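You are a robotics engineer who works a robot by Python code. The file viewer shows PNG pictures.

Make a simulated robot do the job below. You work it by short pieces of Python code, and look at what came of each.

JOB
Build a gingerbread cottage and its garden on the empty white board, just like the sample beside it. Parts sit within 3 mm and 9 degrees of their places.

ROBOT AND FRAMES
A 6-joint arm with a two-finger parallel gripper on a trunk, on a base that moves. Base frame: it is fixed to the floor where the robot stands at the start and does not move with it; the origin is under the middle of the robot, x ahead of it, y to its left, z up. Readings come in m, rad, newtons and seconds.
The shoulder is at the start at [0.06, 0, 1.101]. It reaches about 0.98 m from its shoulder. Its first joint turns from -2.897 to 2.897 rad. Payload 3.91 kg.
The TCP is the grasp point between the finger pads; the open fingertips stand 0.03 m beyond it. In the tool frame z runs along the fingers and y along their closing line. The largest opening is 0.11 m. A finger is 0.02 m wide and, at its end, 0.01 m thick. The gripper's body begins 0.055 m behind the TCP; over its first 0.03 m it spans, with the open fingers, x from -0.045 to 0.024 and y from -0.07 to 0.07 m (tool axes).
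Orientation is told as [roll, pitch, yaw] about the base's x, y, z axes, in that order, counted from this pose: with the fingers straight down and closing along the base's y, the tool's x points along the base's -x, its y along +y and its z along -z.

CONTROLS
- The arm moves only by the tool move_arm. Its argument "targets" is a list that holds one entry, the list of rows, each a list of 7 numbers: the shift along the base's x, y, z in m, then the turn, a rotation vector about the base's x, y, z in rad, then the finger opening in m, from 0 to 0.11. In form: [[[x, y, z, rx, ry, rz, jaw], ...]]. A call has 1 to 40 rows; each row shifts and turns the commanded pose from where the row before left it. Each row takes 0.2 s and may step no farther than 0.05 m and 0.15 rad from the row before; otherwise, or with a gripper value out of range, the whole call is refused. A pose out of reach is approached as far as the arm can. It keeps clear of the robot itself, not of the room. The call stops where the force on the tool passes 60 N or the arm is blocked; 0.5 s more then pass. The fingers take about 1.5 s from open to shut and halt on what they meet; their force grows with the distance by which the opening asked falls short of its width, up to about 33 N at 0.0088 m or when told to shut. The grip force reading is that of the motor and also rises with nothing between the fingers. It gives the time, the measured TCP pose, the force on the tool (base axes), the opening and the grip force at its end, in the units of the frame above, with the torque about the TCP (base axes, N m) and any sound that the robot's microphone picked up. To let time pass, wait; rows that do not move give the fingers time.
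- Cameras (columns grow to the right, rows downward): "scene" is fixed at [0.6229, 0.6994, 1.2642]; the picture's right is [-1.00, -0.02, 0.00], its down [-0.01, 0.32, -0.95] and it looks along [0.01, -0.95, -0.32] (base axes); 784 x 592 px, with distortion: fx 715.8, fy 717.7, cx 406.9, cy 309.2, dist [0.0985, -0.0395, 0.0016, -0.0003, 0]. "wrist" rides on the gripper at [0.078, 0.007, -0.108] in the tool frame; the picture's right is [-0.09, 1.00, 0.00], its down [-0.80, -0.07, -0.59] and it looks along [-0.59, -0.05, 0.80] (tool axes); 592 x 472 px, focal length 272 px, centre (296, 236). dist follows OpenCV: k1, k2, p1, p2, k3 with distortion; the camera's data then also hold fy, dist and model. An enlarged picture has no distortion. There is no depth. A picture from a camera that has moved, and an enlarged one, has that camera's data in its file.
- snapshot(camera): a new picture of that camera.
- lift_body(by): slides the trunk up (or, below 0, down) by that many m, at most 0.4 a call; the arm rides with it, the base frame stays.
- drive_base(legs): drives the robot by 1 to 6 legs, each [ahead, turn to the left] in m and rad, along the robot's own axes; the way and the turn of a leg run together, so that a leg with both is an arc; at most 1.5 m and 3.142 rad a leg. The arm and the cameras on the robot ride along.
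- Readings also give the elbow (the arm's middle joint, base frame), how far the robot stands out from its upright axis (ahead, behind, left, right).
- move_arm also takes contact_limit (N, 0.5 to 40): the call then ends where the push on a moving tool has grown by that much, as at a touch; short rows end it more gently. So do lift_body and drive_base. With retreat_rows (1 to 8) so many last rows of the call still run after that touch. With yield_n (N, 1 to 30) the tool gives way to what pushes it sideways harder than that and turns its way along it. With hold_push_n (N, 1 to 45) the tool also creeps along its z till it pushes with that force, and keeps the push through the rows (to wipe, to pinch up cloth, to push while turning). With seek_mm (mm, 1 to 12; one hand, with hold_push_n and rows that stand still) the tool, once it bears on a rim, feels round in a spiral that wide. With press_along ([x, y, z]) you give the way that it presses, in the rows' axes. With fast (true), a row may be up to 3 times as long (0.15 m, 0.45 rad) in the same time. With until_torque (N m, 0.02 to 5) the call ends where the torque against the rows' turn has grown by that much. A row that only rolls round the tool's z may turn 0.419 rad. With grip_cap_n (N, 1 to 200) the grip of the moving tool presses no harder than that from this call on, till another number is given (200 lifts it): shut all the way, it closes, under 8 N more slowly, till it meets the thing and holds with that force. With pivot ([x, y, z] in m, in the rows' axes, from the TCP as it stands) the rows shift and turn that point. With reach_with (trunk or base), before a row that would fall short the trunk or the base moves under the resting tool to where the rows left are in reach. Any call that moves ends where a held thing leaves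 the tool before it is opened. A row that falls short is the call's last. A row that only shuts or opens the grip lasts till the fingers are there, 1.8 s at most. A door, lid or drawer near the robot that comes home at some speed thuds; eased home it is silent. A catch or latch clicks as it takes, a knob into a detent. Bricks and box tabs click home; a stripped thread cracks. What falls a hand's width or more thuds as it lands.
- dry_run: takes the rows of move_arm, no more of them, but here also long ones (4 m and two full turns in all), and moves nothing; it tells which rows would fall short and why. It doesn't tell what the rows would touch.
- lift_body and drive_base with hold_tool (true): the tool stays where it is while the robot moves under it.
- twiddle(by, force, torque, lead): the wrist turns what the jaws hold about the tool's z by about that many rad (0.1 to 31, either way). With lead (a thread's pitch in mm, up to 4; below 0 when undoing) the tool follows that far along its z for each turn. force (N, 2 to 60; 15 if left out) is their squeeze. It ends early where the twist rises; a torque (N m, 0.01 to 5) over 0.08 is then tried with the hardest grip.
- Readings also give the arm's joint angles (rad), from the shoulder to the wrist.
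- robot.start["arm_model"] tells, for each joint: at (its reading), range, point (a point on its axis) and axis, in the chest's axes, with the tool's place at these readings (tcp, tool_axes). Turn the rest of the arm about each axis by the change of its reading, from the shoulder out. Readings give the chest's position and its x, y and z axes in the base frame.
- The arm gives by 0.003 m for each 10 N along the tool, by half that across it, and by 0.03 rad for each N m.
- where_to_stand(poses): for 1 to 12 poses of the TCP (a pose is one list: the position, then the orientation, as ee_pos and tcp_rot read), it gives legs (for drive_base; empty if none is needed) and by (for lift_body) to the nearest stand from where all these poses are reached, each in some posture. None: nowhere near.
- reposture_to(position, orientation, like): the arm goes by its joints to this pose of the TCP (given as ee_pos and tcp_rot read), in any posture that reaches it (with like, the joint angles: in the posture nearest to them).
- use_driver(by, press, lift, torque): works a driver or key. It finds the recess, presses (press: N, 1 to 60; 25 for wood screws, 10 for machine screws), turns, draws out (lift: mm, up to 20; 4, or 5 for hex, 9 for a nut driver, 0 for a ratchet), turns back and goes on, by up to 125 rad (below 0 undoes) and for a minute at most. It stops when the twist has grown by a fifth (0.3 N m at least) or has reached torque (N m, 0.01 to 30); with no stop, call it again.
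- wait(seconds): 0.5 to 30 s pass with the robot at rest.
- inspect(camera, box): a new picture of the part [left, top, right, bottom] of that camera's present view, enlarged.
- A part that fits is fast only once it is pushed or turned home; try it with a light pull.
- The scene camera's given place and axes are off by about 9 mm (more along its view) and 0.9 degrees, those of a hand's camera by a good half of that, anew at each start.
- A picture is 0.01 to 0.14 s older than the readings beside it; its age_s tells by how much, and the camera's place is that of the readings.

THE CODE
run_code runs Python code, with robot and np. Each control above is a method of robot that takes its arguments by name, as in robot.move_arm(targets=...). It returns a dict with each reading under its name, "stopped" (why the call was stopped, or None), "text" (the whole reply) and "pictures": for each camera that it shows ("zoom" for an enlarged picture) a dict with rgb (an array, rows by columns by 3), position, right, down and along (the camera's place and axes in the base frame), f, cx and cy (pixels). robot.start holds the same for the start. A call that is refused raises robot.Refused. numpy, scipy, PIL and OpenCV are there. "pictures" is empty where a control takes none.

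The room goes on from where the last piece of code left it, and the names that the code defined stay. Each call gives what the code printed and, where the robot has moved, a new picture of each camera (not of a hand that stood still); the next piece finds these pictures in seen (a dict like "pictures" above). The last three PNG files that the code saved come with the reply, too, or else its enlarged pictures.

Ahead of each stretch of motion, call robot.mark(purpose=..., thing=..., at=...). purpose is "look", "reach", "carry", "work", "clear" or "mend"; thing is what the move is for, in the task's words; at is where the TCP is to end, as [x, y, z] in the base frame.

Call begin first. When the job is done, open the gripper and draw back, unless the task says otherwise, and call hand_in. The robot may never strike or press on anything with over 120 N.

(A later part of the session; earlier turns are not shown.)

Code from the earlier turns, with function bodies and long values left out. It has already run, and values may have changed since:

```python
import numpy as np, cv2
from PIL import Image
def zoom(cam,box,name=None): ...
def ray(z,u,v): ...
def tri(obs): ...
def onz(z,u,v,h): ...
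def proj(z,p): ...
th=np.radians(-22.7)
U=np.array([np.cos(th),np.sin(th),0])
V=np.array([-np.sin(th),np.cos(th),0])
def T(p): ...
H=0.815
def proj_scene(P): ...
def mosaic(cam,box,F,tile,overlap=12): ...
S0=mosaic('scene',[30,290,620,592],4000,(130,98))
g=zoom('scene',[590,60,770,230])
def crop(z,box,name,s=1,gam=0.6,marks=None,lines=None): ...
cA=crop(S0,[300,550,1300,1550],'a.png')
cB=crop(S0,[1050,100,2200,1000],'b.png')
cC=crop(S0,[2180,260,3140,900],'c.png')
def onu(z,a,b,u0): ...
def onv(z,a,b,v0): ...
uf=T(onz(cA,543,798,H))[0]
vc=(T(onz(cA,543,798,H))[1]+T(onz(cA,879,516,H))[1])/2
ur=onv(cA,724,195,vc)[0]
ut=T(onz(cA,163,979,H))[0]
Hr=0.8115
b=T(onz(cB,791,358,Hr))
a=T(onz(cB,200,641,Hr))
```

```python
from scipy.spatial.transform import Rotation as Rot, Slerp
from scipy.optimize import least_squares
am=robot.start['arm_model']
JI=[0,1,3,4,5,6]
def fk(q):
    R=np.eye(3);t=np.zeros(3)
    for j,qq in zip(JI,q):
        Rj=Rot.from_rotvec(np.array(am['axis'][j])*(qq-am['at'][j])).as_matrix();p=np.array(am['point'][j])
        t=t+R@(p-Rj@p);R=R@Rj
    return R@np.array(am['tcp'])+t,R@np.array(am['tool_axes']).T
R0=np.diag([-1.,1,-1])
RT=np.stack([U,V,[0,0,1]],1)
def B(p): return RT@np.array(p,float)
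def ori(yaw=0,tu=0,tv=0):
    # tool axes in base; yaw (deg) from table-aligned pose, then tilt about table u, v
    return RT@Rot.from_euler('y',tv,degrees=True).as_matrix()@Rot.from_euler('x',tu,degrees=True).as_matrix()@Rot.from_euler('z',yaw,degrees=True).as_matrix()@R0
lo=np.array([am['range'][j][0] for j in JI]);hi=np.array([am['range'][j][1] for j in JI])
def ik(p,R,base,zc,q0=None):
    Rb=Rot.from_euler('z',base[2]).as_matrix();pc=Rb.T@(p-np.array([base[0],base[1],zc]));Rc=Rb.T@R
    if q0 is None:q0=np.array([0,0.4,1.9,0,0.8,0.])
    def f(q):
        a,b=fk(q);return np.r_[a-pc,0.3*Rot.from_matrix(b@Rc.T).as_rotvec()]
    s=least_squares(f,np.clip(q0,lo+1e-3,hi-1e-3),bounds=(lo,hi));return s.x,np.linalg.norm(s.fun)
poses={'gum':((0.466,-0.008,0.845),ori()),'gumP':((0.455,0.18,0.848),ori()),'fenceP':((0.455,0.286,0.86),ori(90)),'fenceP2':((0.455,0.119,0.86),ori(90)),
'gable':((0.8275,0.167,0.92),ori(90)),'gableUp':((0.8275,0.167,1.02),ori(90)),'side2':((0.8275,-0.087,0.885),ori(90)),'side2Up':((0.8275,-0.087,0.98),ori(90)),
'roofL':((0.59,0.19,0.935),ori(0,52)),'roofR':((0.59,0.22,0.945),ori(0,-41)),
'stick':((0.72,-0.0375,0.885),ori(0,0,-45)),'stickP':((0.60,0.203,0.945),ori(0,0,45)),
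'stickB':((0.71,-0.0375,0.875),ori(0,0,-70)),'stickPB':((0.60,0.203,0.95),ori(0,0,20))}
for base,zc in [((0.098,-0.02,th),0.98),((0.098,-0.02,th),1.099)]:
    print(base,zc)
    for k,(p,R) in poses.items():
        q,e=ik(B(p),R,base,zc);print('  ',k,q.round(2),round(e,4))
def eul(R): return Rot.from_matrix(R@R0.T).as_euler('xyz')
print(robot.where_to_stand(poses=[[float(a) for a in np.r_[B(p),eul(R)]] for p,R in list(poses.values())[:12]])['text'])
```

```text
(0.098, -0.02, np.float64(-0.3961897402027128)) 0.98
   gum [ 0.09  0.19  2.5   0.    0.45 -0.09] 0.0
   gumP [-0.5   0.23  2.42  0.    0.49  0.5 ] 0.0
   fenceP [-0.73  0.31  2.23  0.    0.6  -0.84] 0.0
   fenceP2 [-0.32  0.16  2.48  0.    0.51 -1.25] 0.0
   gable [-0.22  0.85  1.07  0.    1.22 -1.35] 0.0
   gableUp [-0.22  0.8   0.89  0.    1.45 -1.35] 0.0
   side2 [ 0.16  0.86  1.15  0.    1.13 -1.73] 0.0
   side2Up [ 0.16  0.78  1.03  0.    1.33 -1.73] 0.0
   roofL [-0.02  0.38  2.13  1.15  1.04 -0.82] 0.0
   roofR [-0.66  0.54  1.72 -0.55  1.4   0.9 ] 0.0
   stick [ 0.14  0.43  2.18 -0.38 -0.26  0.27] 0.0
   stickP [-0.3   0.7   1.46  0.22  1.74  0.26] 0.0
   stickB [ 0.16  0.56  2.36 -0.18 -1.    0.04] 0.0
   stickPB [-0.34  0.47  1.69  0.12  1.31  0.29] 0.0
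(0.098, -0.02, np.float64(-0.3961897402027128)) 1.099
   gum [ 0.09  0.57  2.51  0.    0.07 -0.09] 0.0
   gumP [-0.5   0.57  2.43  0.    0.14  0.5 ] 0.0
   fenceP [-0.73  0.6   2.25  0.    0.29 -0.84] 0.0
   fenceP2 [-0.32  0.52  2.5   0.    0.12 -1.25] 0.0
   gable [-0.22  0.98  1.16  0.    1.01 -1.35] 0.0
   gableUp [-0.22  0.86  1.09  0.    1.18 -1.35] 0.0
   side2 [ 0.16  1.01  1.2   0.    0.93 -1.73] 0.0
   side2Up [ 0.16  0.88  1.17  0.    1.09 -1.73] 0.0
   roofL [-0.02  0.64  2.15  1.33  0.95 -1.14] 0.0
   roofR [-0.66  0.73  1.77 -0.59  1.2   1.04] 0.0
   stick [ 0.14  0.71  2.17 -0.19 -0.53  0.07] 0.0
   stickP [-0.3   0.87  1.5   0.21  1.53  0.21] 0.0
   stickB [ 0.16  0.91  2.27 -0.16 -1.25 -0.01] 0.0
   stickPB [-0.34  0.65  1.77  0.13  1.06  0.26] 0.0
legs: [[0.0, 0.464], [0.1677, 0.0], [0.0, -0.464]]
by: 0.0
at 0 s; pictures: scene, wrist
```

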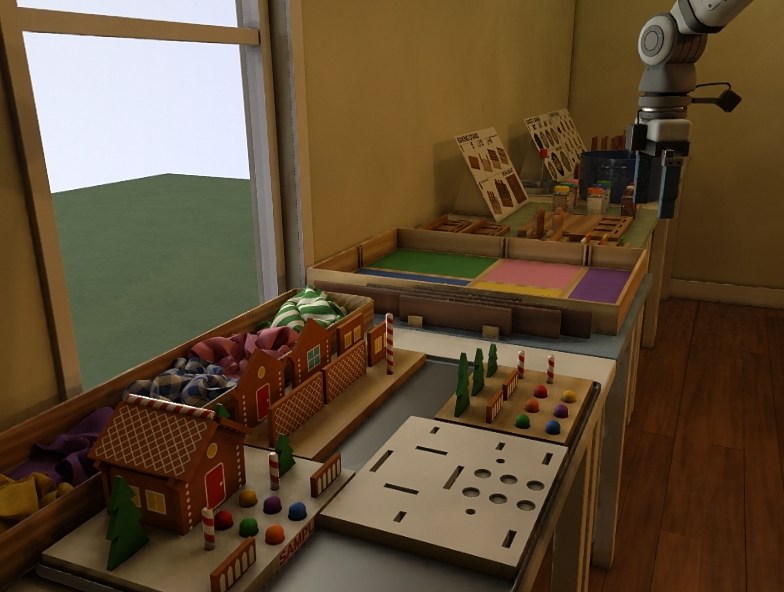

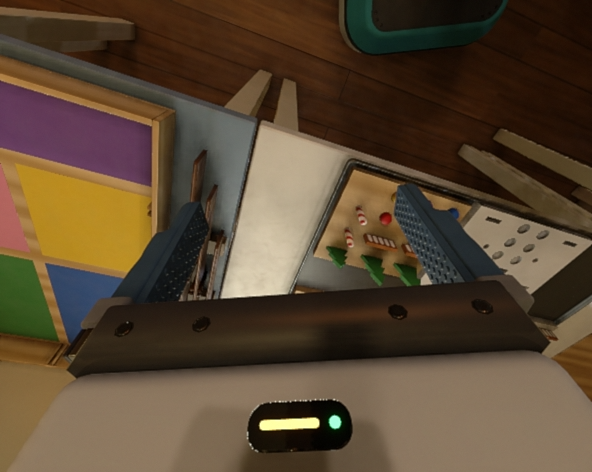

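```python
_mos=mosaic
def mosaic(cam,box,F,tile,overlap=12):
    l,t,r,b=box; zs=[]
    nx=max(1,int(np.ceil((r-l-overlap)/(tile[0]-overlap))));ny=max(1,int(np.ceil((b-t-overlap)/(tile[1]-overlap))))
    for y in np.linspace(t,b-tile[1],ny):
        for x in np.linspace(l,r-tile[0],nx):
            z=dict(robot.inspect(camera=cam,box=[int(x),int(y),int(x)+tile[0],int(y)+tile[1]])['pictures']['zoom']);z['cx']-=.5;z['cy']-=.5;zs.append(z)
    x0=min(-z['cx']/z['f'] for z in zs);x1=max((z['rgb'].shape[1]-z['cx'])/z['f'] for z in zs)
    y0=min(-z['cy']/z['f'] for z in zs);y1=max((z['rgb'].shape[0]-z['cy'])/z['f'] for z in zs)
    W=int((x1-x0)*F);Hh=int((y1-y0)*F);cx=-x0*F;cy=-y0*F
    acc=np.zeros((Hh,W,3),np.float32);wt=np.zeros((Hh,W),np.float32)
    for z in zs:
        s=F/z['f'];M=np.array([[s,0,cx-s*z['cx']],[0,s,cy-s*z['cy']]])
        h,w=z['rgb'].shape[:2]
        wy=np.minimum(np.arange(h),np.arange(h)[::-1]);wx=np.minimum(np.arange(w),np.arange(w)[::-1])
        ww=np.clip(np.minimum(wy[:,None],wx[None,:])-1,0,40).astype(np.float32)
        a=cv2.warpAffine(z['rgb'].astype(np.float32),M,(W,Hh),flags=cv2.INTER_LINEAR);w2=cv2.warpAffine(ww,M,(W,Hh))
        acc+=a*w2[...,None];wt+=w2
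    o={k:v for k,v in zs[0].items() if k!='rgb'};o.update(f=F,cx=cx,cy=cy,rgb=np.clip(acc/np.maximum(wt,1e-6)[...,None],0,255).astype(np.uint8))
    return o
S0['cx']-=.5;S0['cy']-=.5
last=robot.start
VIEWS={}
def Rof(r): return Rot.from_euler('xyz',r['tcp_rot']).as_matrix()@R0
def wview(name,box=(0,0,592,330)):
    w=mosaic('wrist',list(box),1100,(148,118),8)
    w['tcp']=np.array(last['ee_pos']);w['R']=Rof(last);w['gap']=last['finger_gap'];VIEWS[name]=w;return w
w=wview('start')
print(w['rgb'].shape,w['cx'],w['cy'])
Rc=np.stack([w['right'],w['down'],w['along']],1)
print(w['R'].T@(w['position']-w['tcp']));print(w['R'].T@Rc)
fa=crop(w,[300,750,900,1300],'a.png',s=1.5,gam=0.5);fb=crop(w,[1550,680,2150,1230],'b.png',s=1.5,gam=0.5)
for sg,c in((-1,fa),(1,fb)):
    print([proj(c,w['tcp']+w['R']@np.array([x,sg*y,0.03])).round() for x in(0.01,-0.01) for y in(0.055,0.065)])
```

```text
(1334, 2393, 3) 1196.2234677938068 953.6432968850502
[ 0.0764  0.0072 -0.1103]
[[-0.0891 -0.8003 -0.5929]
 [ 0.996  -0.0707 -0.0542]
 [ 0.0015 -0.5954  0.8034]]
[array([752.,  30.]), array([649.,  38.]), array([812., 207.]), array([716., 214.])]
[array([63., 38.]), array([175.,  29.]), array([ 37., 229.]), array([142., 221.])]
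at 0 s; pictures: a.png, b.png
```

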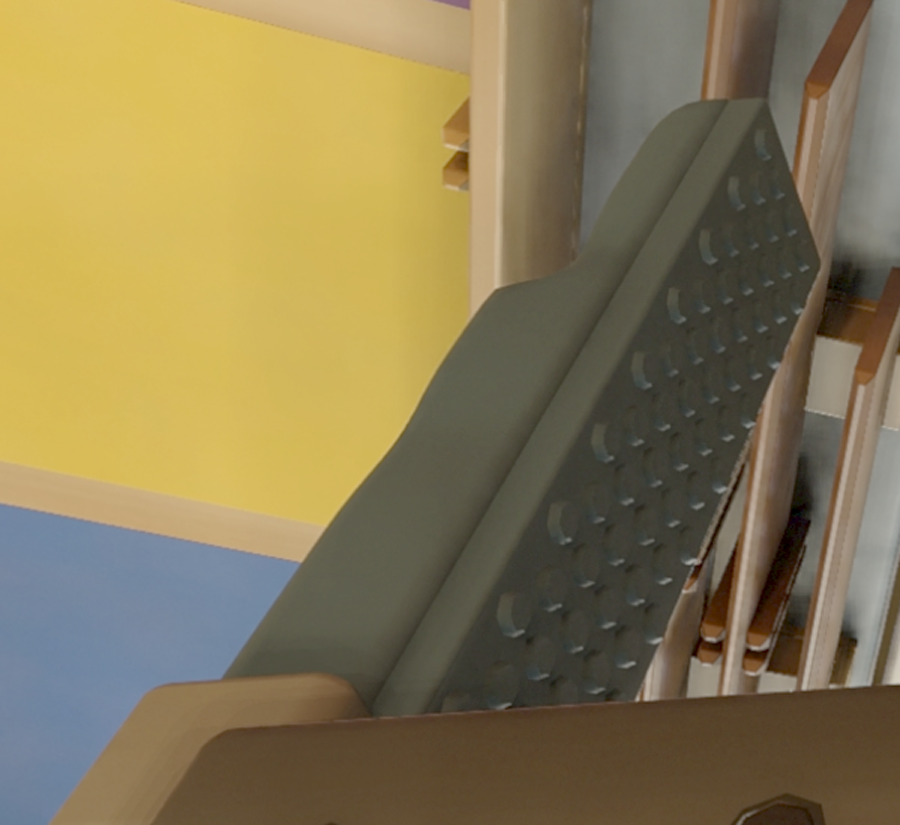

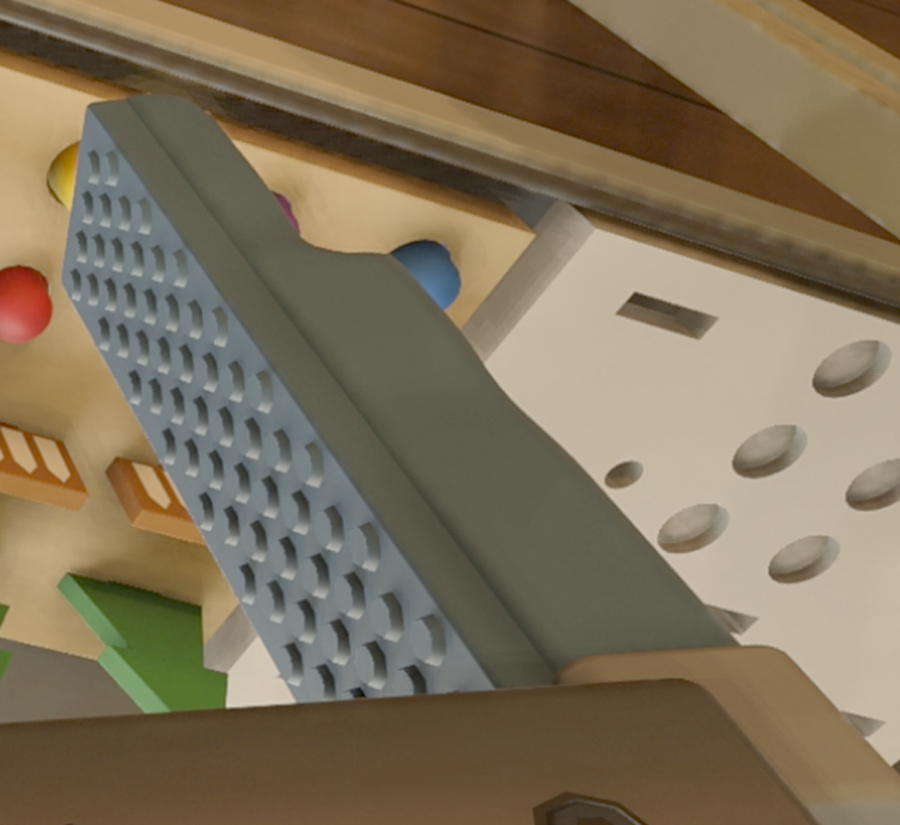

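```python
def fl(a): return [float(x) for x in a]
def show(r):
    print('t',r['t'],'stop',r['stopped'],'T',T(np.array(r['ee_pos'])),'rot',r['tcp_rot'],'F',r['force'],'Tq',r['wrist_torque'],'gap',r['finger_gap'],r['gripper_force'],'q',r['joint angles'],'chest',r['chest position'])
robot.mark(purpose='reach',thing='red gumdrop',at=fl(B((0.506,-0.058,0.844))))
last=robot.drive_base(legs=[[0.08,float(th)]]);print(last['text'])
last=robot.lift_body(by=-0.11);print(last['text'])
```

```text
t: 2.1
ee_pos: [0.1812, -0.4692, 1.0917]
tcp_rot: [0.0, -0.001, -0.388]
force: [-0.1, 0.4, 0.2]
wrist_torque: [-0.03, 0.03, -0.03]
finger_gap: 0.11
gripper_force: 0.1
joint angles: [1.08, 0.202, 0.0, 1.997, 0.0, 0.941, -1.08]
elbow: [0.1464, -0.1536, 1.4866]
trunk travel left (down, up): [-0.526, 0.084]
robot x, y, heading: [0.0823, -0.0076, -0.392]
stands out: [0.321, 0.26, 0.263, 0.457]
chest position: [0.0807, -0.0096, 1.1013]
chest axes: [[0.9256, -0.3785, 0.0002], [0.3785, 0.9256, 0.0001], [-0.0002, 0.0, 1.0]]
t: 4.0
ee_pos: [0.1816, -0.4699, 0.9833]
tcp_rot: [0.0, -0.001, -0.388]
force: [-0.7, 0.2, 0.4]
wrist_torque: [0.02, 0.04, 0.03]
finger_gap: 0.11
gripper_force: 0.0
joint angles: [1.08, 0.202, 0.0, 1.995, 0.0, 0.942, -1.079]
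elbow: [0.1462, -0.1469, 1.373]
trunk travel left (down, up): [-0.416, 0.194]
robot x, y, heading: [0.0823, -0.0076, -0.392]
stands out: [0.322, 0.26, 0.263, 0.457]
chest position: [0.0814, -0.0107, 0.9909]
chest axes: [[0.9256, -0.3785, -0.0001], [0.3785, 0.9256, 0.0001], [0.0, -0.0001, 1.0]]
at 4 s; pictures: scene, wrist
```

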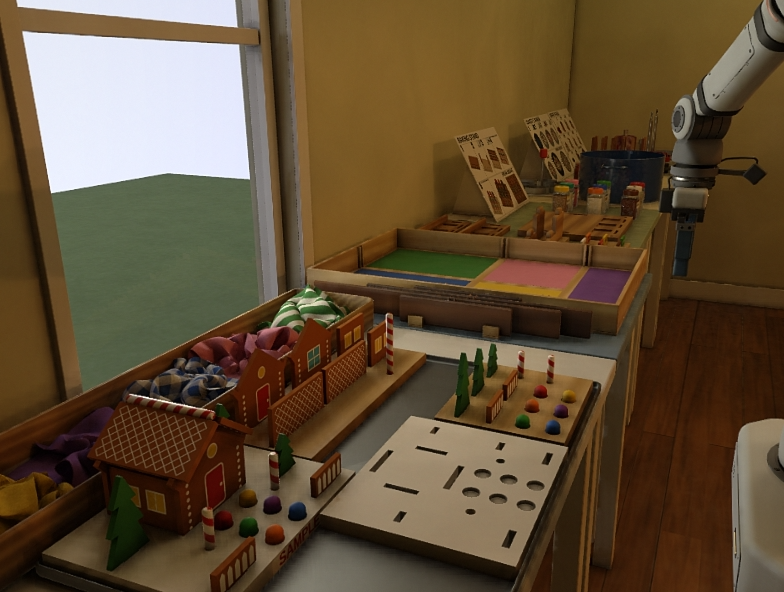

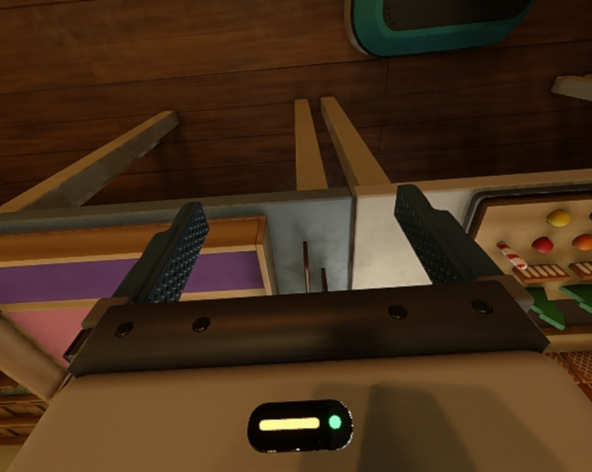

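```python
w=wview('v1');Rc=np.stack([w['right'],w['down'],w['along']],1)
print(w['R'].T@(w['position']-w['tcp']));print(w['R'].T@Rc)
LOG=[]
cmd={'p':np.array(last['ee_pos']),'R':Rof(last),'j':0.11}
def plan(wps,p0,Rs,j0,vmax=0.04,wmax=0.13,rad=0.03,ease=True):
    """wps: list of (p_base,R,jaw). rounded, eased path -> rows"""
    P=[np.array(p0)]+[np.array(w[0]) for w in wps];Rr=[Rs]+[w[1] for w in wps];J=[j0]+[w[2] for w in wps]
    n=len(P)-1
    rots=Rot.from_matrix(np.array(Rr));sl=Slerp(np.arange(n+1),rots)
    L=[np.linalg.norm(P[i+1]-P[i]) for i in range(n)]
    s=np.linspace(0,n,400*n+1)
    pos=np.stack([np.interp(s,np.arange(n+1),[p[k] for p in P]) for k in range(3)],1)
    for i in range(1,n):
        if min(L[i-1],L[i])<1e-6: continue
        a=min(rad/L[i-1],0.5);b=min(rad/L[i],0.5)
        A=P[i]+(P[i-1]-P[i])*a;C=P[i]+(P[i+1]-P[i])*b
        m=(s>=i-a)&(s<=i+b);t=np.where(s[m]<i,0.5*(s[m]-(i-a))/a,0.5+0.5*(s[m]-i)/b)[:,None]
        pos[m]=(1-t)**2*A+2*t*(1-t)*P[i]+t*t*C
    rr=sl(s);ang=(rr[1:]*rr[:-1].inv()).magnitude()
    cost=np.r_[0,np.cumsum(np.maximum(np.maximum(np.linalg.norm(np.diff(pos,axis=0),axis=1)/vmax,ang/wmax),1e-9))]
    tot=cost[-1]
    if ease and tot>1.2:
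        N=int(np.ceil(tot+1.0));wts=np.ones(N);wts[0]=0.6;wts[-1]=0.4
    else:
        N=max(1,int(np.ceil(tot)));wts=np.ones(N)
    c=np.cumsum(wts)/wts.sum()*tot;ss=np.clip(np.interp(c,cost,s),0,n);ss[-1]=n
    rows=[];pp=P[0];Rp=Rot.from_matrix(Rs);tr=[]
    for x in ss:
        p=np.array([np.interp(x,s,pos[:,k]) for k in range(3)]);R=sl(x)
        rows.append(fl(np.r_[p-pp,(R*Rp.inv()).as_rotvec(),J[min(n,int(np.ceil(x-1e-9)))]]));pp=p;Rp=R;tr.append((p,R.as_matrix()))
    return rows,tr
def go(wps,vmax=0.04,wmax=0.13,rad=0.03,ease=True,extra=None,**kw):
    global last
    rows,tr=plan(wps,cmd['p'],cmd['R'],cmd['j'],vmax,wmax,rad,ease)
    if extra: rows+=[[0,0,0,0,0,0,float(j)] for j in extra]
    last=robot.move_arm(targets=[rows],**kw)
    cmd.update(p=np.array(wps[-1][0]),R=wps[-1][1],j=rows[-1][6])
    LOG.append((dict(cmd),{k:v for k,v in last.items() if k!='pictures'}))
    show(last)
    print('   err mm',(T(np.array(last['ee_pos'])-cmd['p'])*1000).round(1),'mrad',(RT.T@Rot.from_matrix(Rof(last)@cmd['R'].T).as_rotvec()*1000).round(1),'rows',len(rows))
    return last
go([(B((0.49,-0.07,0.975)),ori(),0.034)])
print(last['text'])
w=wview('v2');Rc=np.stack([w['right'],w['down'],w['along']],1)
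print(w['R'].T@(w['position']-w['tcp']));print(w['R'].T@Rc)
Image.fromarray(w['rgb']).resize((1196,667)).save('a.png')
```

```text
[ 0.0774  0.0087 -0.1089]
[[-0.0875 -0.8022 -0.5906]
 [ 0.9962 -0.07   -0.0525]
 [ 0.0007 -0.5929  0.8052]]
t 6.6 stop None T [ 0.4896 -0.0698  0.976 ] rot [-0.002, 0.005, -0.399] F [0.6, -0.4, 0.3] Tq [-0.02, 0.02, 0.01] gap 0.0337 0.1 q [0.264, 0.045, 0.0, 2.222, -0.003, 0.876, -0.25] chest [0.0814, -0.0106, 0.9909]
   err mm [-0.4  0.2  1. ] mrad [-2.   5.  -2.8] rows 10
t: 6.6
ee_pos: [0.4247, -0.2533, 0.976]
tcp_rot: [-0.002, 0.005, -0.399]
force: [0.6, -0.4, 0.3]
wrist_torque: [-0.02, 0.02, 0.01]
finger_gap: 0.0337
gripper_force: 0.1
joint angles: [0.264, 0.045, 0.0, 2.222, -0.003, 0.876, -0.25]
elbow: [0.1827, -0.0683, 1.3886]
joints allow a turn about the tool's z of: [3.142, -2.618]
trunk travel left (down, up): [-0.416, 0.194]
robot x, y, heading: [0.0823, -0.0076, -0.392]
stands out: [0.465, 0.26, 0.263, 0.263]
chest position: [0.0814, -0.0106, 0.9909]
chest axes: [[0.9256, -0.3785, -0.0001], [0.3785, 0.9256, -0.0001], [0.0001, 0.0, 1.0]]
[ 0.0775  0.0084 -0.109 ]
[[-0.0876 -0.7996 -0.5942]
 [ 0.9962 -0.0704 -0.0519]
 [-0.0003 -0.5965  0.8026]]
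at 7 s; pictures: scene, wrist, a.png
```

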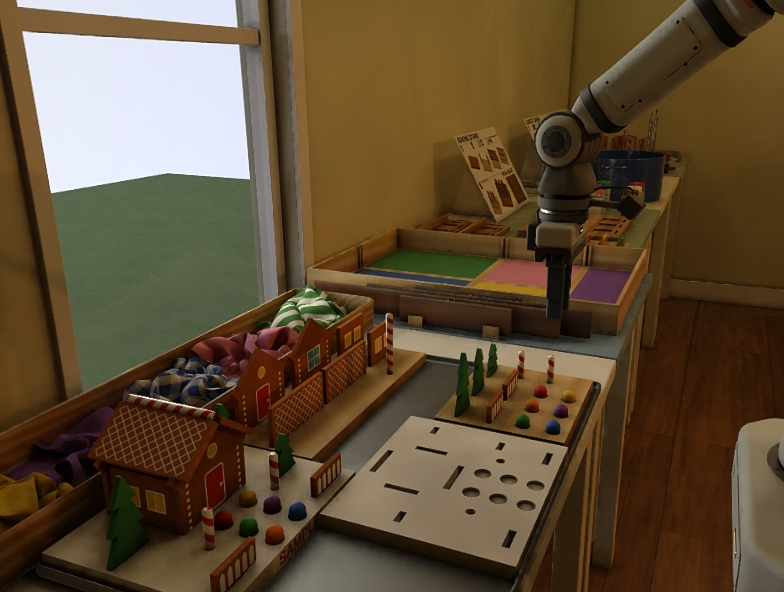

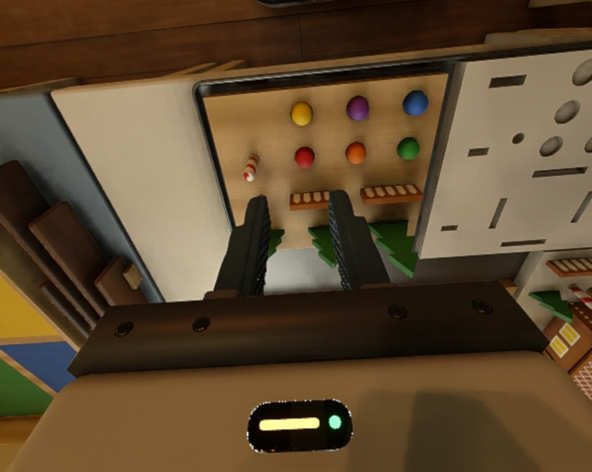

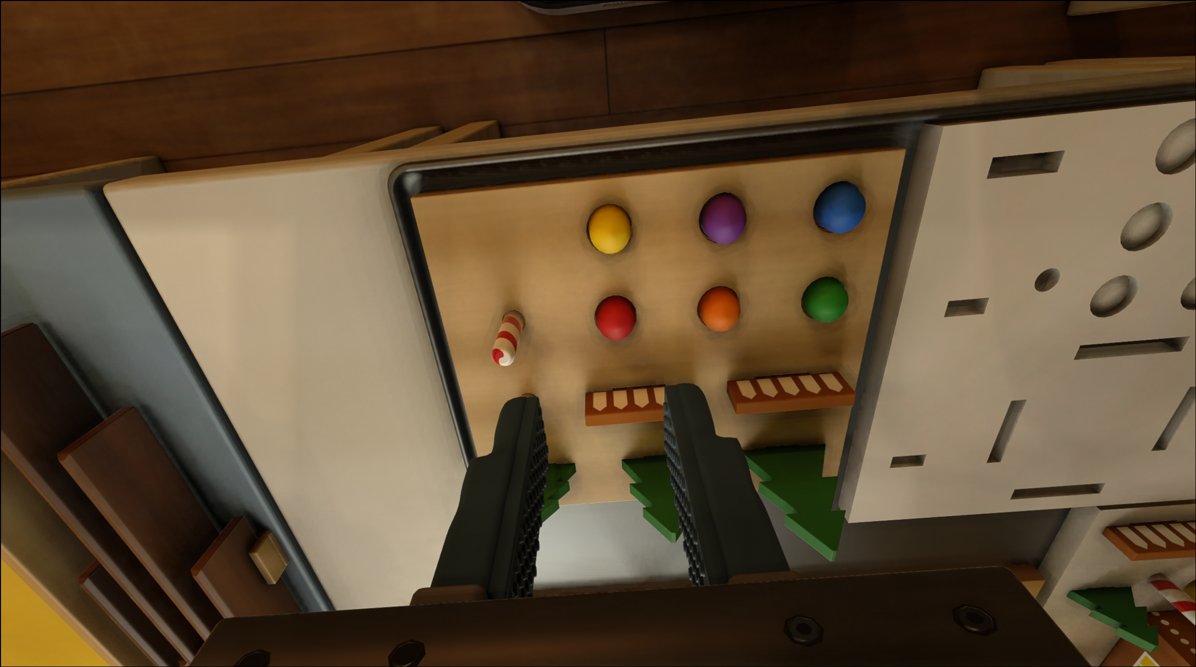

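```python
from scipy.ndimage import map_coordinates, gaussian_filter
# board frame: origin on top face, middle of the front edge
O0=np.array([0.4385,0.2028])
FE={'out':['r',0.105,0.0,0.210,0.2416],
'front':['r',0.1057,0.0,0.008,0.052],'back':['r',0.1971,0,0.008,0.052],'sideR':['r',0.1513,-0.0457,0.0403,0.008],'sideL':['r',0.1513,0.0457,0.0403,0.008],
'treeRb':['r',0.1657,-0.094,0.008,0.0186],'treeRf':['r',0.0766,-0.0893,0.008,0.0186],'treeL':['r',0.1314,0.0933,0.008,0.0186],
'fenceR':['r',0.0168,-0.0833,0.008,0.0288],'fenceL':['r',0.0168,0.0833,0.008,0.0288],
'gR0':['c',0.0162,-0.021,0.0105],'gL0':['c',0.0162,0.021,0.0105],'gR1':['c',0.047,-0.021,0.0105],'gL1':['c',0.047,0.021,0.0105],'gR2':['c',0.0778,-0.021,0.0105],'gL2':['c',0.0778,0.021,0.0105],
'pR':['c',0.0669,-0.0552,0.0056],'pL':['c',0.0669,0.0552,0.0056]}
FN=list(FE)
BP=np.array([*B((O0[0],O0[1],0.815)),0,0,th+0.004])   # board pose: xyz, rotvec
def pose6(x): return Rot.from_rotvec(x[3:6]).as_matrix(),np.array(x[:3])
def samples(FE,skip=()):
    P=[];N=[];I=[]
    for i,k in enumerate(FN):
        if k in skip: continue
        f=FE[k]
        if f[0]=='r':
            c=np.array(f[1:3]);h=np.array(f[3:5])/2
            for e,(ax,sg) in enumerate([(0,1),(0,-1),(1,1),(1,-1)]):
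                ln=2*h[1-ax];n=int(np.clip(ln/0.002,3,12 if k!='out' else 40))
                for t in np.linspace(-1,1,n):
                    p=c.copy();p[ax]+=sg*h[ax];p[1-ax]+=t*(h[1-ax]-(0.0018 if k!='out' else 0.005));nn=np.zeros(2);nn[ax]=sg
                    P.append(p);N.append(nn*(-1 if k=='out' else 1));I.append((i,e))
        else:
            for a in np.linspace(0,2*np.pi,24,endpoint=False):
                nn=np.array([np.cos(a),np.sin(a)]);P.append(np.array(f[1:3])+f[3]*nn);N.append(nn);I.append((i,-1))
    P=np.c_[np.array(P),np.zeros(len(P))];N=np.c_[np.array(N),np.zeros(len(P))]
    return P,N,np.array(I)   # N points to the bright top face
def camof(z): return np.stack([z['right'],z['down'],z['along']],1),np.array(z['position'])
def orth(R): return Rot.from_matrix(R).as_matrix()
def pj(z,Rc,tc,P):
    q=(P-tc)@Rc;return np.stack([z['cx']+z['f']*q[:,0]/q[:,2],z['cy']+z['f']*q[:,1]/q[:,2]],1)
def gray(z):
    if 'g' not in z: z['g']=gaussian_filter(z['rgb'].astype(np.float32).mean(2),1.0)
    return z['g']
def search(z,Rc,tc,P,N,win,thr=1.5):
    g=gray(z);a=pj(z,Rc,tc,P);tn=np.cross([0,0,1.],N);t=pj(z,Rc,tc,P+1e-4*tn)-a;t/=np.linalg.norm(t,axis=1)[:,None]
    n=np.c_[-t[:,1],t[:,0]];sg=np.sign(((pj(z,Rc,tc,P+1e-4*N)-a)*n).sum(1));n*=sg[:,None]
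    s=np.arange(-win-1,win+1.01,0.5)
    pr=0
    for o in(-2,0,2):
        X=a[:,None]+s[None,:,None]*n[:,None]+o*t[:,None]
        pr=pr+map_coordinates(g,[X[...,1],X[...,0]],order=1,cval=0)/3
    d=pr[:,2:]-pr[:,:-2];ss=s[1:-1];k=d[:,1:-1].argmax(1)+1;r=np.arange(len(k))
    y0,y1,y2=d[r,k-1],d[r,k],d[r,k+1];off=np.clip(0.5*(y0-y2)/np.minimum(y0-2*y1+y2,-1e-6),-1,1)*0.5
    e=a+(ss[k]+off)[:,None]*n
    ok=(y1>thr)&(y1>=y0)&(y1>=y2)&(a[:,0]>8+win)&(a[:,1]>8+win)&(a[:,0]<g.shape[1]-8-win)&(a[:,1]<g.shape[0]-8-win)&(((P-tc)@Rc)[:,2]>0.02)
    return e,n,ok,y1
def upd(Rc,tc,x): return Rc@Rot.from_rotvec(x[3:6]).as_matrix(),tc+Rc@x[:3]
def track(z,Rc,tc,skip=(),coarse=40,wins=(8,4,3,2)):
    """camera pose (board frame) from edges"""
    P,N,I=samples(FE,skip);g=gray(z)
    if coarse:
        a=pj(z,Rc,tc,P);b=pj(z,Rc,tc,P+1e-4*N)-a;b/=np.linalg.norm(b,axis=1)[:,None]
        gs=gaussian_filter(g,2.0);gy,gx=np.gradient(gs);best=(-1,0,0);m=I[:,0]>0
        for dx in range(-coarse,coarse+1,2):
            for dy in range(-coarse,coarse+1,2):
                x=np.clip((a[m,0]+dx).astype(int),0,g.shape[1]-1);y=np.clip((a[m,1]+dy).astype(int),0,g.shape[0]-1)
                sc_=np.clip(gx[y,x]*b[m,0]+gy[y,x]*b[m,1],-3,3).sum()
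                if sc_>best[0]:best=(sc_,dx,dy)
        aa=a[m]+np.array(best[1:]);inn=(aa[:,0]>0)&(aa[:,1]>0)&(aa[:,0]<g.shape[1])&(aa[:,1]<g.shape[0])
        s=least_squares(lambda x:np.r_[(pj(z,*upd(Rc,tc,x),P[m][inn])-aa[inn]).ravel(),x[:3]*3e3,x[3:]*3e3],np.zeros(6));Rc,tc=upd(Rc,tc,s.x)
    for win in wins:
        e,n,ok,_=search(z,Rc,tc,P,N,win)
        s=least_squares(lambda x:np.r_[((pj(z,*upd(Rc,tc,x),P[ok])-e[ok])*n[ok]).sum(1),x*100],np.zeros(6),loss='cauchy',f_scale=max(0.7,win/4),x_scale=1e-3);Rc,tc=upd(Rc,tc,s.x)
    e,n,ok,_=search(z,Rc,tc,P,N,3)
    res=((pj(z,Rc,tc,P)-e)*n).sum(1)
    z['E']=(e[ok],n[ok],I[ok]);z['cb']=(Rc,tc)
    return Rc,tc,int(ok.sum()),round(float(np.median(abs(res[ok]))),2)
def toboard(Rc,tc):
    Rb,tb=pose6(BP);return Rb.T@orth(Rc),Rb.T@(tc-tb)
for nm,z in [('scene',S0),('start',VIEWS['start']),('v2',VIEWS['v2'])]:
    Rc,tc=toboard(*camof(z));o=track(z,Rc,tc,coarse=40);print(nm,o[2:],o[1]-tc,Rot.from_matrix(Rc.T@o[0]).as_rotvec())
def showE(z,name,s=1):
    e=z['E'][0];l,t=e.min(0)-20;r,b=e.max(0)+20;return crop(z,[l,t,r,b],name,s=s,marks=e,gam=0.8)
showE(S0,'a.png',0.8);showE(VIEWS['start'],'b.png',1.6);showE(VIEWS['v2'],'c.png',1.1);
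```

```text
scene (573, 0.44) [-0.0046 -0.002  -0.0035] [ 0.0037 -0.0051  0.003 ]
start (385, 0.63) [-0.0009  0.0056 -0.0073] [ 0.0017  0.0066 -0.0013]
v2 (345, 0.7) [-0.0024  0.0048 -0.0109] [0.0021 0.0105 0.0015]
at 7 s; pictures: a.png, b.png, c.png
```

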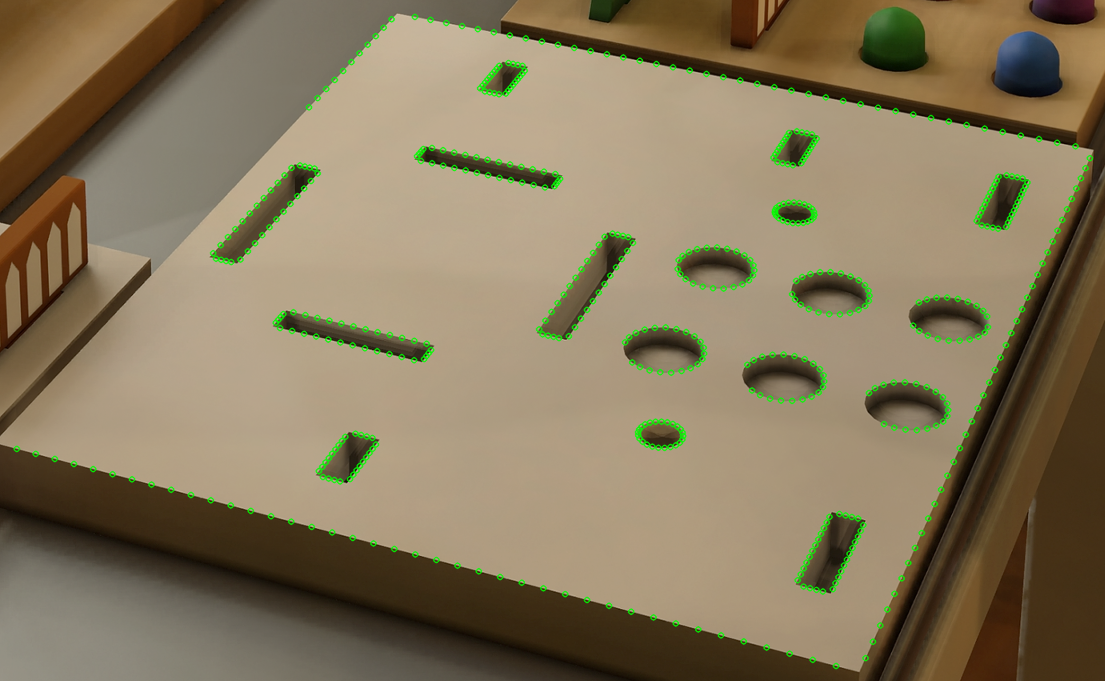

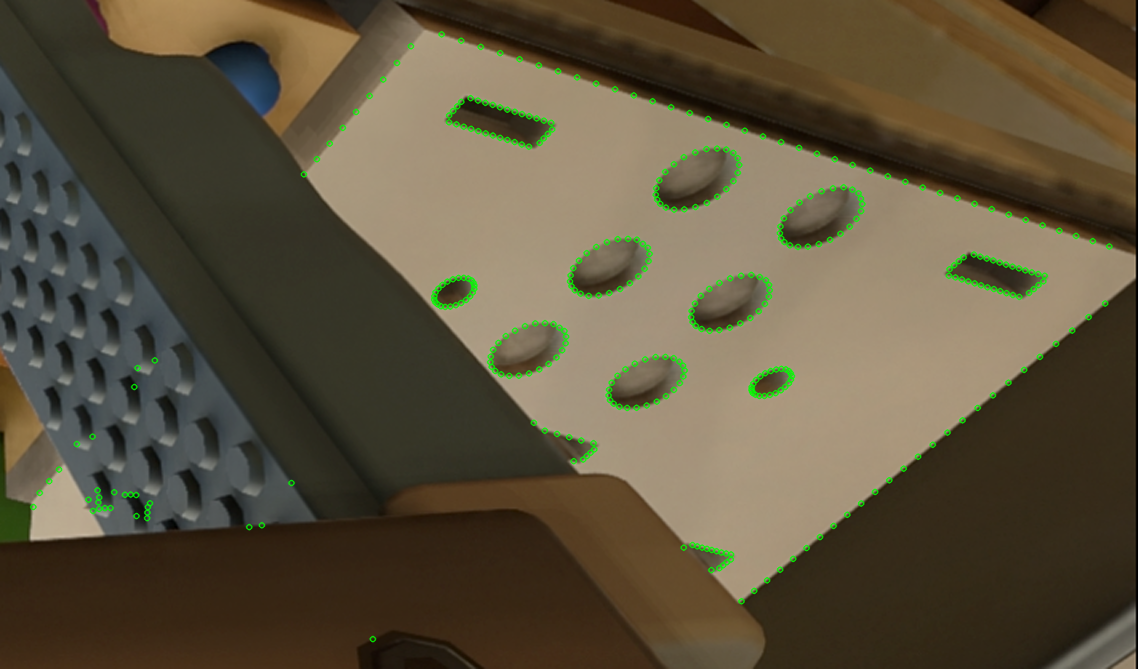

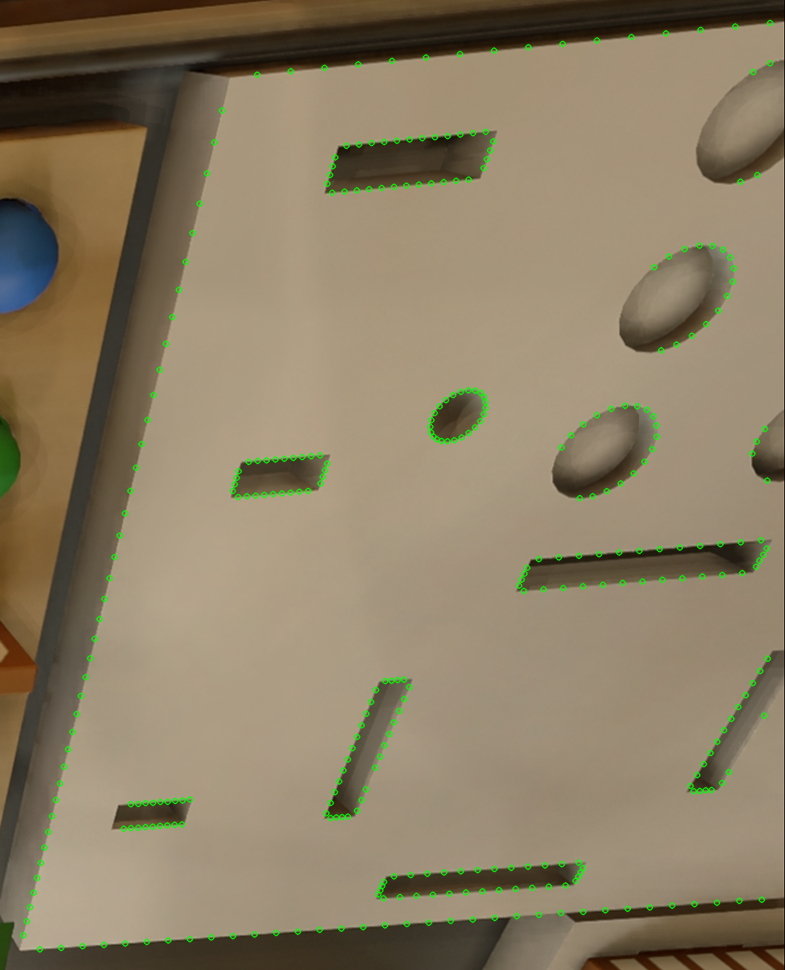

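```python
v2=VIEWS['v2']
fc=crop(v2,[960,730,1460,1030],'a.png',s=2.2,gam=0.45)
fa2=crop(VIEWS['start'],[720,790,900,960],'b.png',s=4,gam=0.45);fb2=crop(VIEWS['start'],[1560,720,1740,890],'c.png',s=4,gam=0.45)
```

```text
at 7 s; pictures: a.png, b.png, c.png
```

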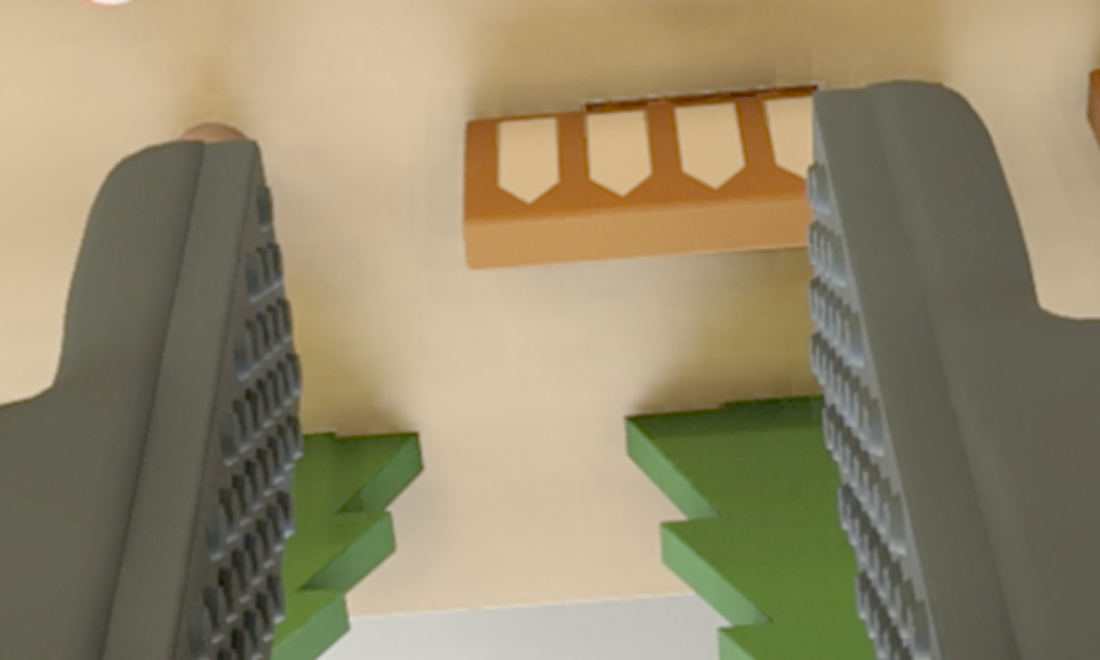

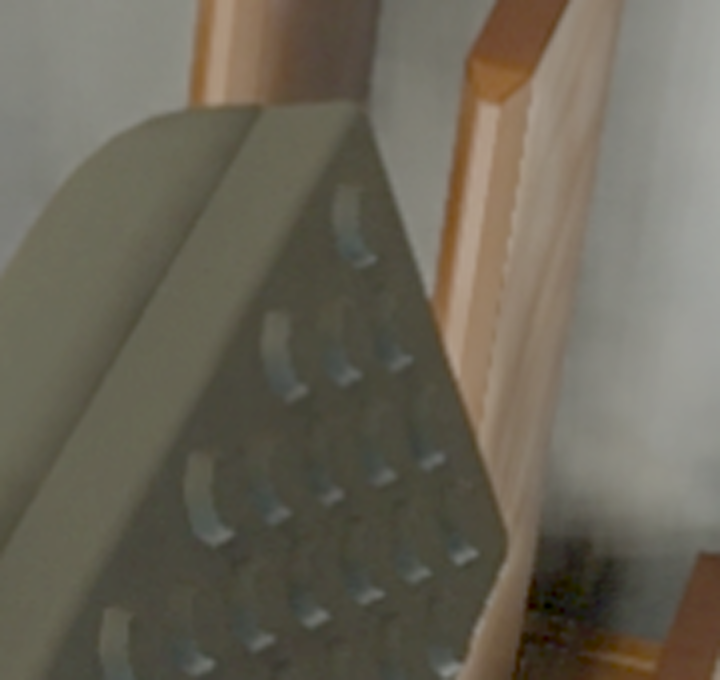

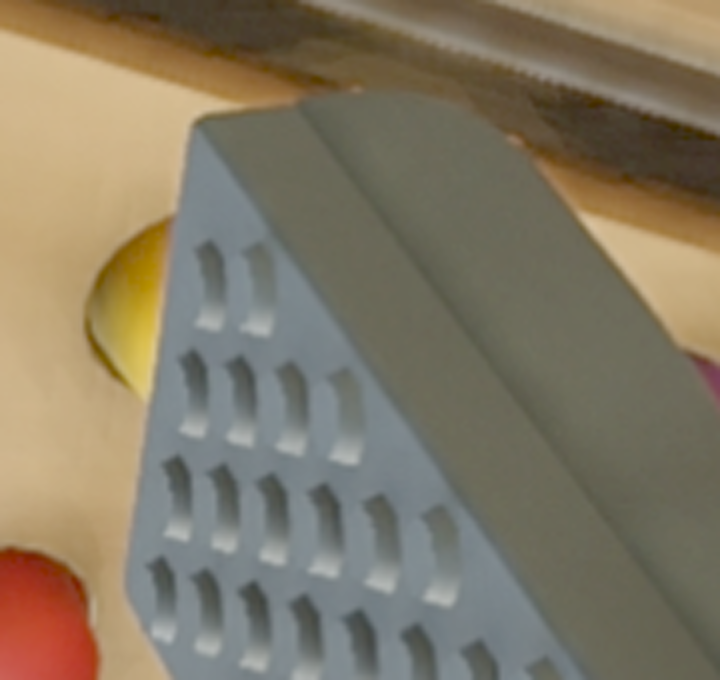

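```python
from scipy.sparse import lil_matrix
def nrm(z,u,v): return np.array([(u-z['cx'])/z['f'],(v-z['cy'])/z['f']])
FING=[(1,-1,0.11,nrm(fa2,364,100)),(-1,-1,0.11,nrm(fa2,509,547)),(1,1,0.11,nrm(fb2,193,118)),(-1,1,0.11,nrm(fb2,124,590)),(1,-1,0.034,nrm(fc,257,139)),(1,1,0.034,nrm(fc,814,92))]
CAL={}
def edge_res(z,Rc,tc,FA):
    e,n,I=z['E']
    def bp(e):
        d=np.c_[(e[:,0]-z['cx'])/z['f'],(e[:,1]-z['cy'])/z['f'],np.ones(len(e))]@Rc.T;return (tc+d*(-tc[2]/d[:,2])[:,None])[:,:2]
    def sd(p):
        f=FA[I[:,0]];ed=I[:,1];q=p-f[:,:2];ax=np.where(ed<2,0,1);sg=np.where(ed%2==0,1,-1);r=np.arange(len(p))
        return np.where(ed<0,np.linalg.norm(q,axis=1)-f[:,2],sg*q[r,ax]-f[r,2+ax]/2)
    a=sd(bp(e));b=sd(bp(e+0.5*n));return a/np.maximum(abs(b-a)*2,1e-6)
def FEarr(): return np.array([FE[k][1:]+[0]*(5-len(FE[k])) for k in FN],float)
def ba(names,sig_ee=(0.0005,0.0015),sig_c=(0.0005,0.0012),verbose=True):
    global BP
    vs=[VIEWS[k] for k in names];allv=list(VIEWS.values())
    MgR=Rot.from_matrix(np.array([w['R'].T@orth(camof(w)[0]) for w in allv])).mean().as_matrix();Mgt=np.mean([w['R'].T@(w['position']-w['tcp']) for w in allv],0)
    FA0=FEarr();nF=FA0.size;BP0=BP.copy();Rs0,ts0=camof(S0);Rs0=orth(Rs0)
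    def unpack(x):
        return dict(FA=FA0+x[:nF].reshape(-1,4),BP=BP0+x[nF:nF+6],S=upd(Rs0,ts0,x[nF+6:nF+12]),M=upd(MgR,Mgt,x[nF+12:nF+18]),fg=x[nF+18:nF+21]+[0.0095,0.0007,0.0297],X=[upd(w['R'],w['tcp'],x[nF+21+6*i:nF+27+6*i]) for i,w in enumerate(vs)])
    def rob(r): return np.sign(r)*np.sqrt(np.log1p((r/0.7)**2))*0.5
    def f(x):
        u=unpack(x);Rb,tb=pose6(u['BP']);out=[x[:nF]/0.003,x[:2]/1e-5]
        out+=[Rb[2,:2]/0.001,x[nF+6:nF+9]/0.007,x[nF+9:nF+12]/0.01,x[nF+12:nF+15]/0.004,x[nF+15:nF+18]/0.006,x[nF+18:nF+21]/[0.001,0.0005,0.0005]]
        out.append(rob(edge_res(S0,Rb.T@u['S'][0],Rb.T@(u['S'][1]-tb),u['FA'])))
        MR,Mt=u['M']
        for sx,sy,g,o in FING:
            q=MR.T@(np.array([sx*u['fg'][0],sy*(g/2+u['fg'][1]),u['fg'][2]])-Mt);out.append((q[:2]/q[2]-o)/0.001)
        for i,(w,(R,t)) in enumerate(zip(vs,u['X'])):
            d=x[nF+21+6*i:nF+27+6*i];out+=[d[:3]/sig_ee[0],d[3:]/sig_ee[1]]
            out+=[(t+R@Mgt-w['position'])/sig_c[0],Rot.from_matrix((R@MgR).T@camof(w)[0]).as_rotvec()/sig_c[1]]
            out.append(rob(edge_res(w,Rb.T@R@MR,Rb.T@(t+R@Mt-tb),u['FA'])))
        return np.concatenate(out)
    x0=np.zeros(nF+21+6*len(vs))
    # start from the tracked poses with a plain loss
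    rob0=rob;rob=lambda r:np.sign(r)*np.sqrt(2*(np.sqrt(1+(r/2)**2)-1))
    s=least_squares(f,x0,x_scale=1e-3,max_nfev=15);rob=rob0
    s=least_squares(f,s.x,x_scale=1e-3,max_nfev=25);u=unpack(s.x)
    sd=np.sqrt(np.diag(np.linalg.pinv(s.jac.T@s.jac)))
    BP=u['BP']
    for k,a in zip(FN,u['FA']): FE[k][1:]=list(a[:len(FE[k])-1])
    CAL.update(S=u['S'],M=u['M'],Mg=(MgR,Mgt),fg=u['fg'])
    for w,X in zip(vs,u['X']): w['X']=X
    if verbose:
        print('board',T(BP[:3]),np.degrees(BP[3:]),'sd',sd[nF:nF+6]*1000)
        print('scene d',s.x[nF+6:nF+12]*1000,'\nhand d',s.x[nF+12:nF+18]*1000,'sd',sd[nF+12:nF+18]*1000,'\nM',u['M'][1],'fg',u['fg'])
        Rb,tb=pose6(BP);MR,Mt=u['M']
        for k,w in zip(names,vs):
            R,t=w['X'];print('  ',k,'ee-true',(T(w['tcp']-t)*1e3).round(1),(RT.T@Rot.from_matrix(w['R']@R.T).as_rotvec()*1e3).round(1),'cam-true',(T(w['position']-t-R@Mgt)*1e3).round(1),(RT.T@Rot.from_matrix(camof(w)[0]@(R@MgR).T).as_rotvec()*1e3).round(1),'px',np.median(abs(edge_res(w,Rb.T@R@MR,Rb.T@(t+R@Mt-tb),u['FA']))).round(2))
def setcam(z,Rc,tc):
    o=dict(z);o.update(right=Rc[:,0],down=Rc[:,1],along=Rc[:,2],position=tc);return o
def cal(z):
    """picture with calibrated pose (from the fitted board pose if tracked)"""
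    if abs(z['position'][1]-0.6994)<1e-6: return setcam(z,*CAL['S'])
    if 'X' in z: R,t=z['X']
    else:
        Rg,tg=camof(z);R=orth(Rg)@CAL['Mg'][0].T;t=tg-R@CAL['Mg'][1]
        if 'tcp' in z: t=(t+z['tcp'])/2;R=Rot.from_matrix(np.array([R,z['R']])).mean().as_matrix()
    return setcam(z,R@CAL['M'][0],t+R@CAL['M'][1])
ba(['start','v2'])
for nm,z in [('scene',S0),('start',VIEWS['start']),('v2',VIEWS['v2'])]:
    o=track(z,*toboard(*camof(cal(z))),coarse=0,wins=(4,3));print(nm,o[2:])
ba(['start','v2'])
for k in FN: print(k,np.array(FE[k][1:])*1000)
```

```text
board [0.4396 0.1953 0.8223] [  0.0104  -0.0162 -22.8369] sd [0.9175 0.7839 1.0622 0.9237 0.9368 1.5785]
scene d [ 1.8577 -5.2009  2.6032  5.8651  2.05    4.3365] 
hand d [-4.1906 -4.3541 -0.6014 -0.2076  7.7622  5.2565] sd [0.2876 0.3906 0.6535 1.5229 1.6457 1.1656] 
M [ 0.0813  0.0042 -0.1073] fg [0.0096 0.0006 0.0297]
   start ee-true [-0.6  0.1 -0.7] [-0.2  0.2  0.9] cam-true [ 0.5 -0.5  0.2] [-0.9 -0.6 -0.1] px 0.23
   v2 ee-true [0.2 0.  0.4] [-0.1  1.2 -0.8] cam-true [-0.1  0.4  0.1] [ 0.7 -0.8 -0.3] px 0.11
scene (606, 0.1)
start (377, 0.21)
v2 (368, 0.1)
board [0.4398 0.1958 0.8219] [  0.0041  -0.016  -22.8419] sd [0.915  0.7716 1.0586 0.9217 0.9368 1.5673]
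scene d [ 1.2318 -4.8646  0.9825  6.0588  2.2213  4.2891] 
hand d [-4.2226 -4.3297 -0.6279 -0.0581  7.9416  5.3132] sd [0.2841 0.3883 0.6536 1.5    1.6262 1.1626] 
M [ 0.0813  0.0042 -0.1073] fg [0.0096 0.0006 0.0297]
   start ee-true [-0.5  0.2 -0.7] [-0.3  0.2  0.9] cam-true [ 0.5 -0.4  0.2] [-0.9 -0.6 -0.1] px 0.23
   v2 ee-true [ 0.1 -0.1  0.4] [-0.1  1.1 -0.8] cam-true [-0.1  0.3  0.1] [ 0.7 -0.9 -0.3] px 0.1
out [105.0001   0.     212.2709 244.0819]
front [104.997   -0.0502   7.9597  52.8488]
back [197.075    0.0123   7.9327  52.9267]
sideR [151.0202 -46.0283  40.9959   7.9064]
sideL [151.0473  45.9568  40.9883   7.9489]
treeRb [166.0477 -96.017    7.9432  18.859 ]
treeRf [ 75.9501 -89.9847   7.959   18.8772]
treeL [131.057   94.0012   8.0076  18.9876]
fenceR [ 15.9226 -84.0077   7.9289  28.8919]
fenceL [15.8769 83.9859  7.9805 28.9899]
gR0 [ 14.943  -21.0797  10.0501]
gL0 [14.9228 20.931  10.063 ]
gR1 [ 45.934  -21.0699  10.0584]
gL1 [45.9584 20.9448 10.0673]
gR2 [ 76.9561 -21.0604  10.0418]
gL2 [76.9495 20.9478 10.0779]
pR [ 65.9566 -56.0185   5.3517]
pL [65.9735 55.9518  5.3898]
at 7 s; pictures: none, as the robot has not moved
```

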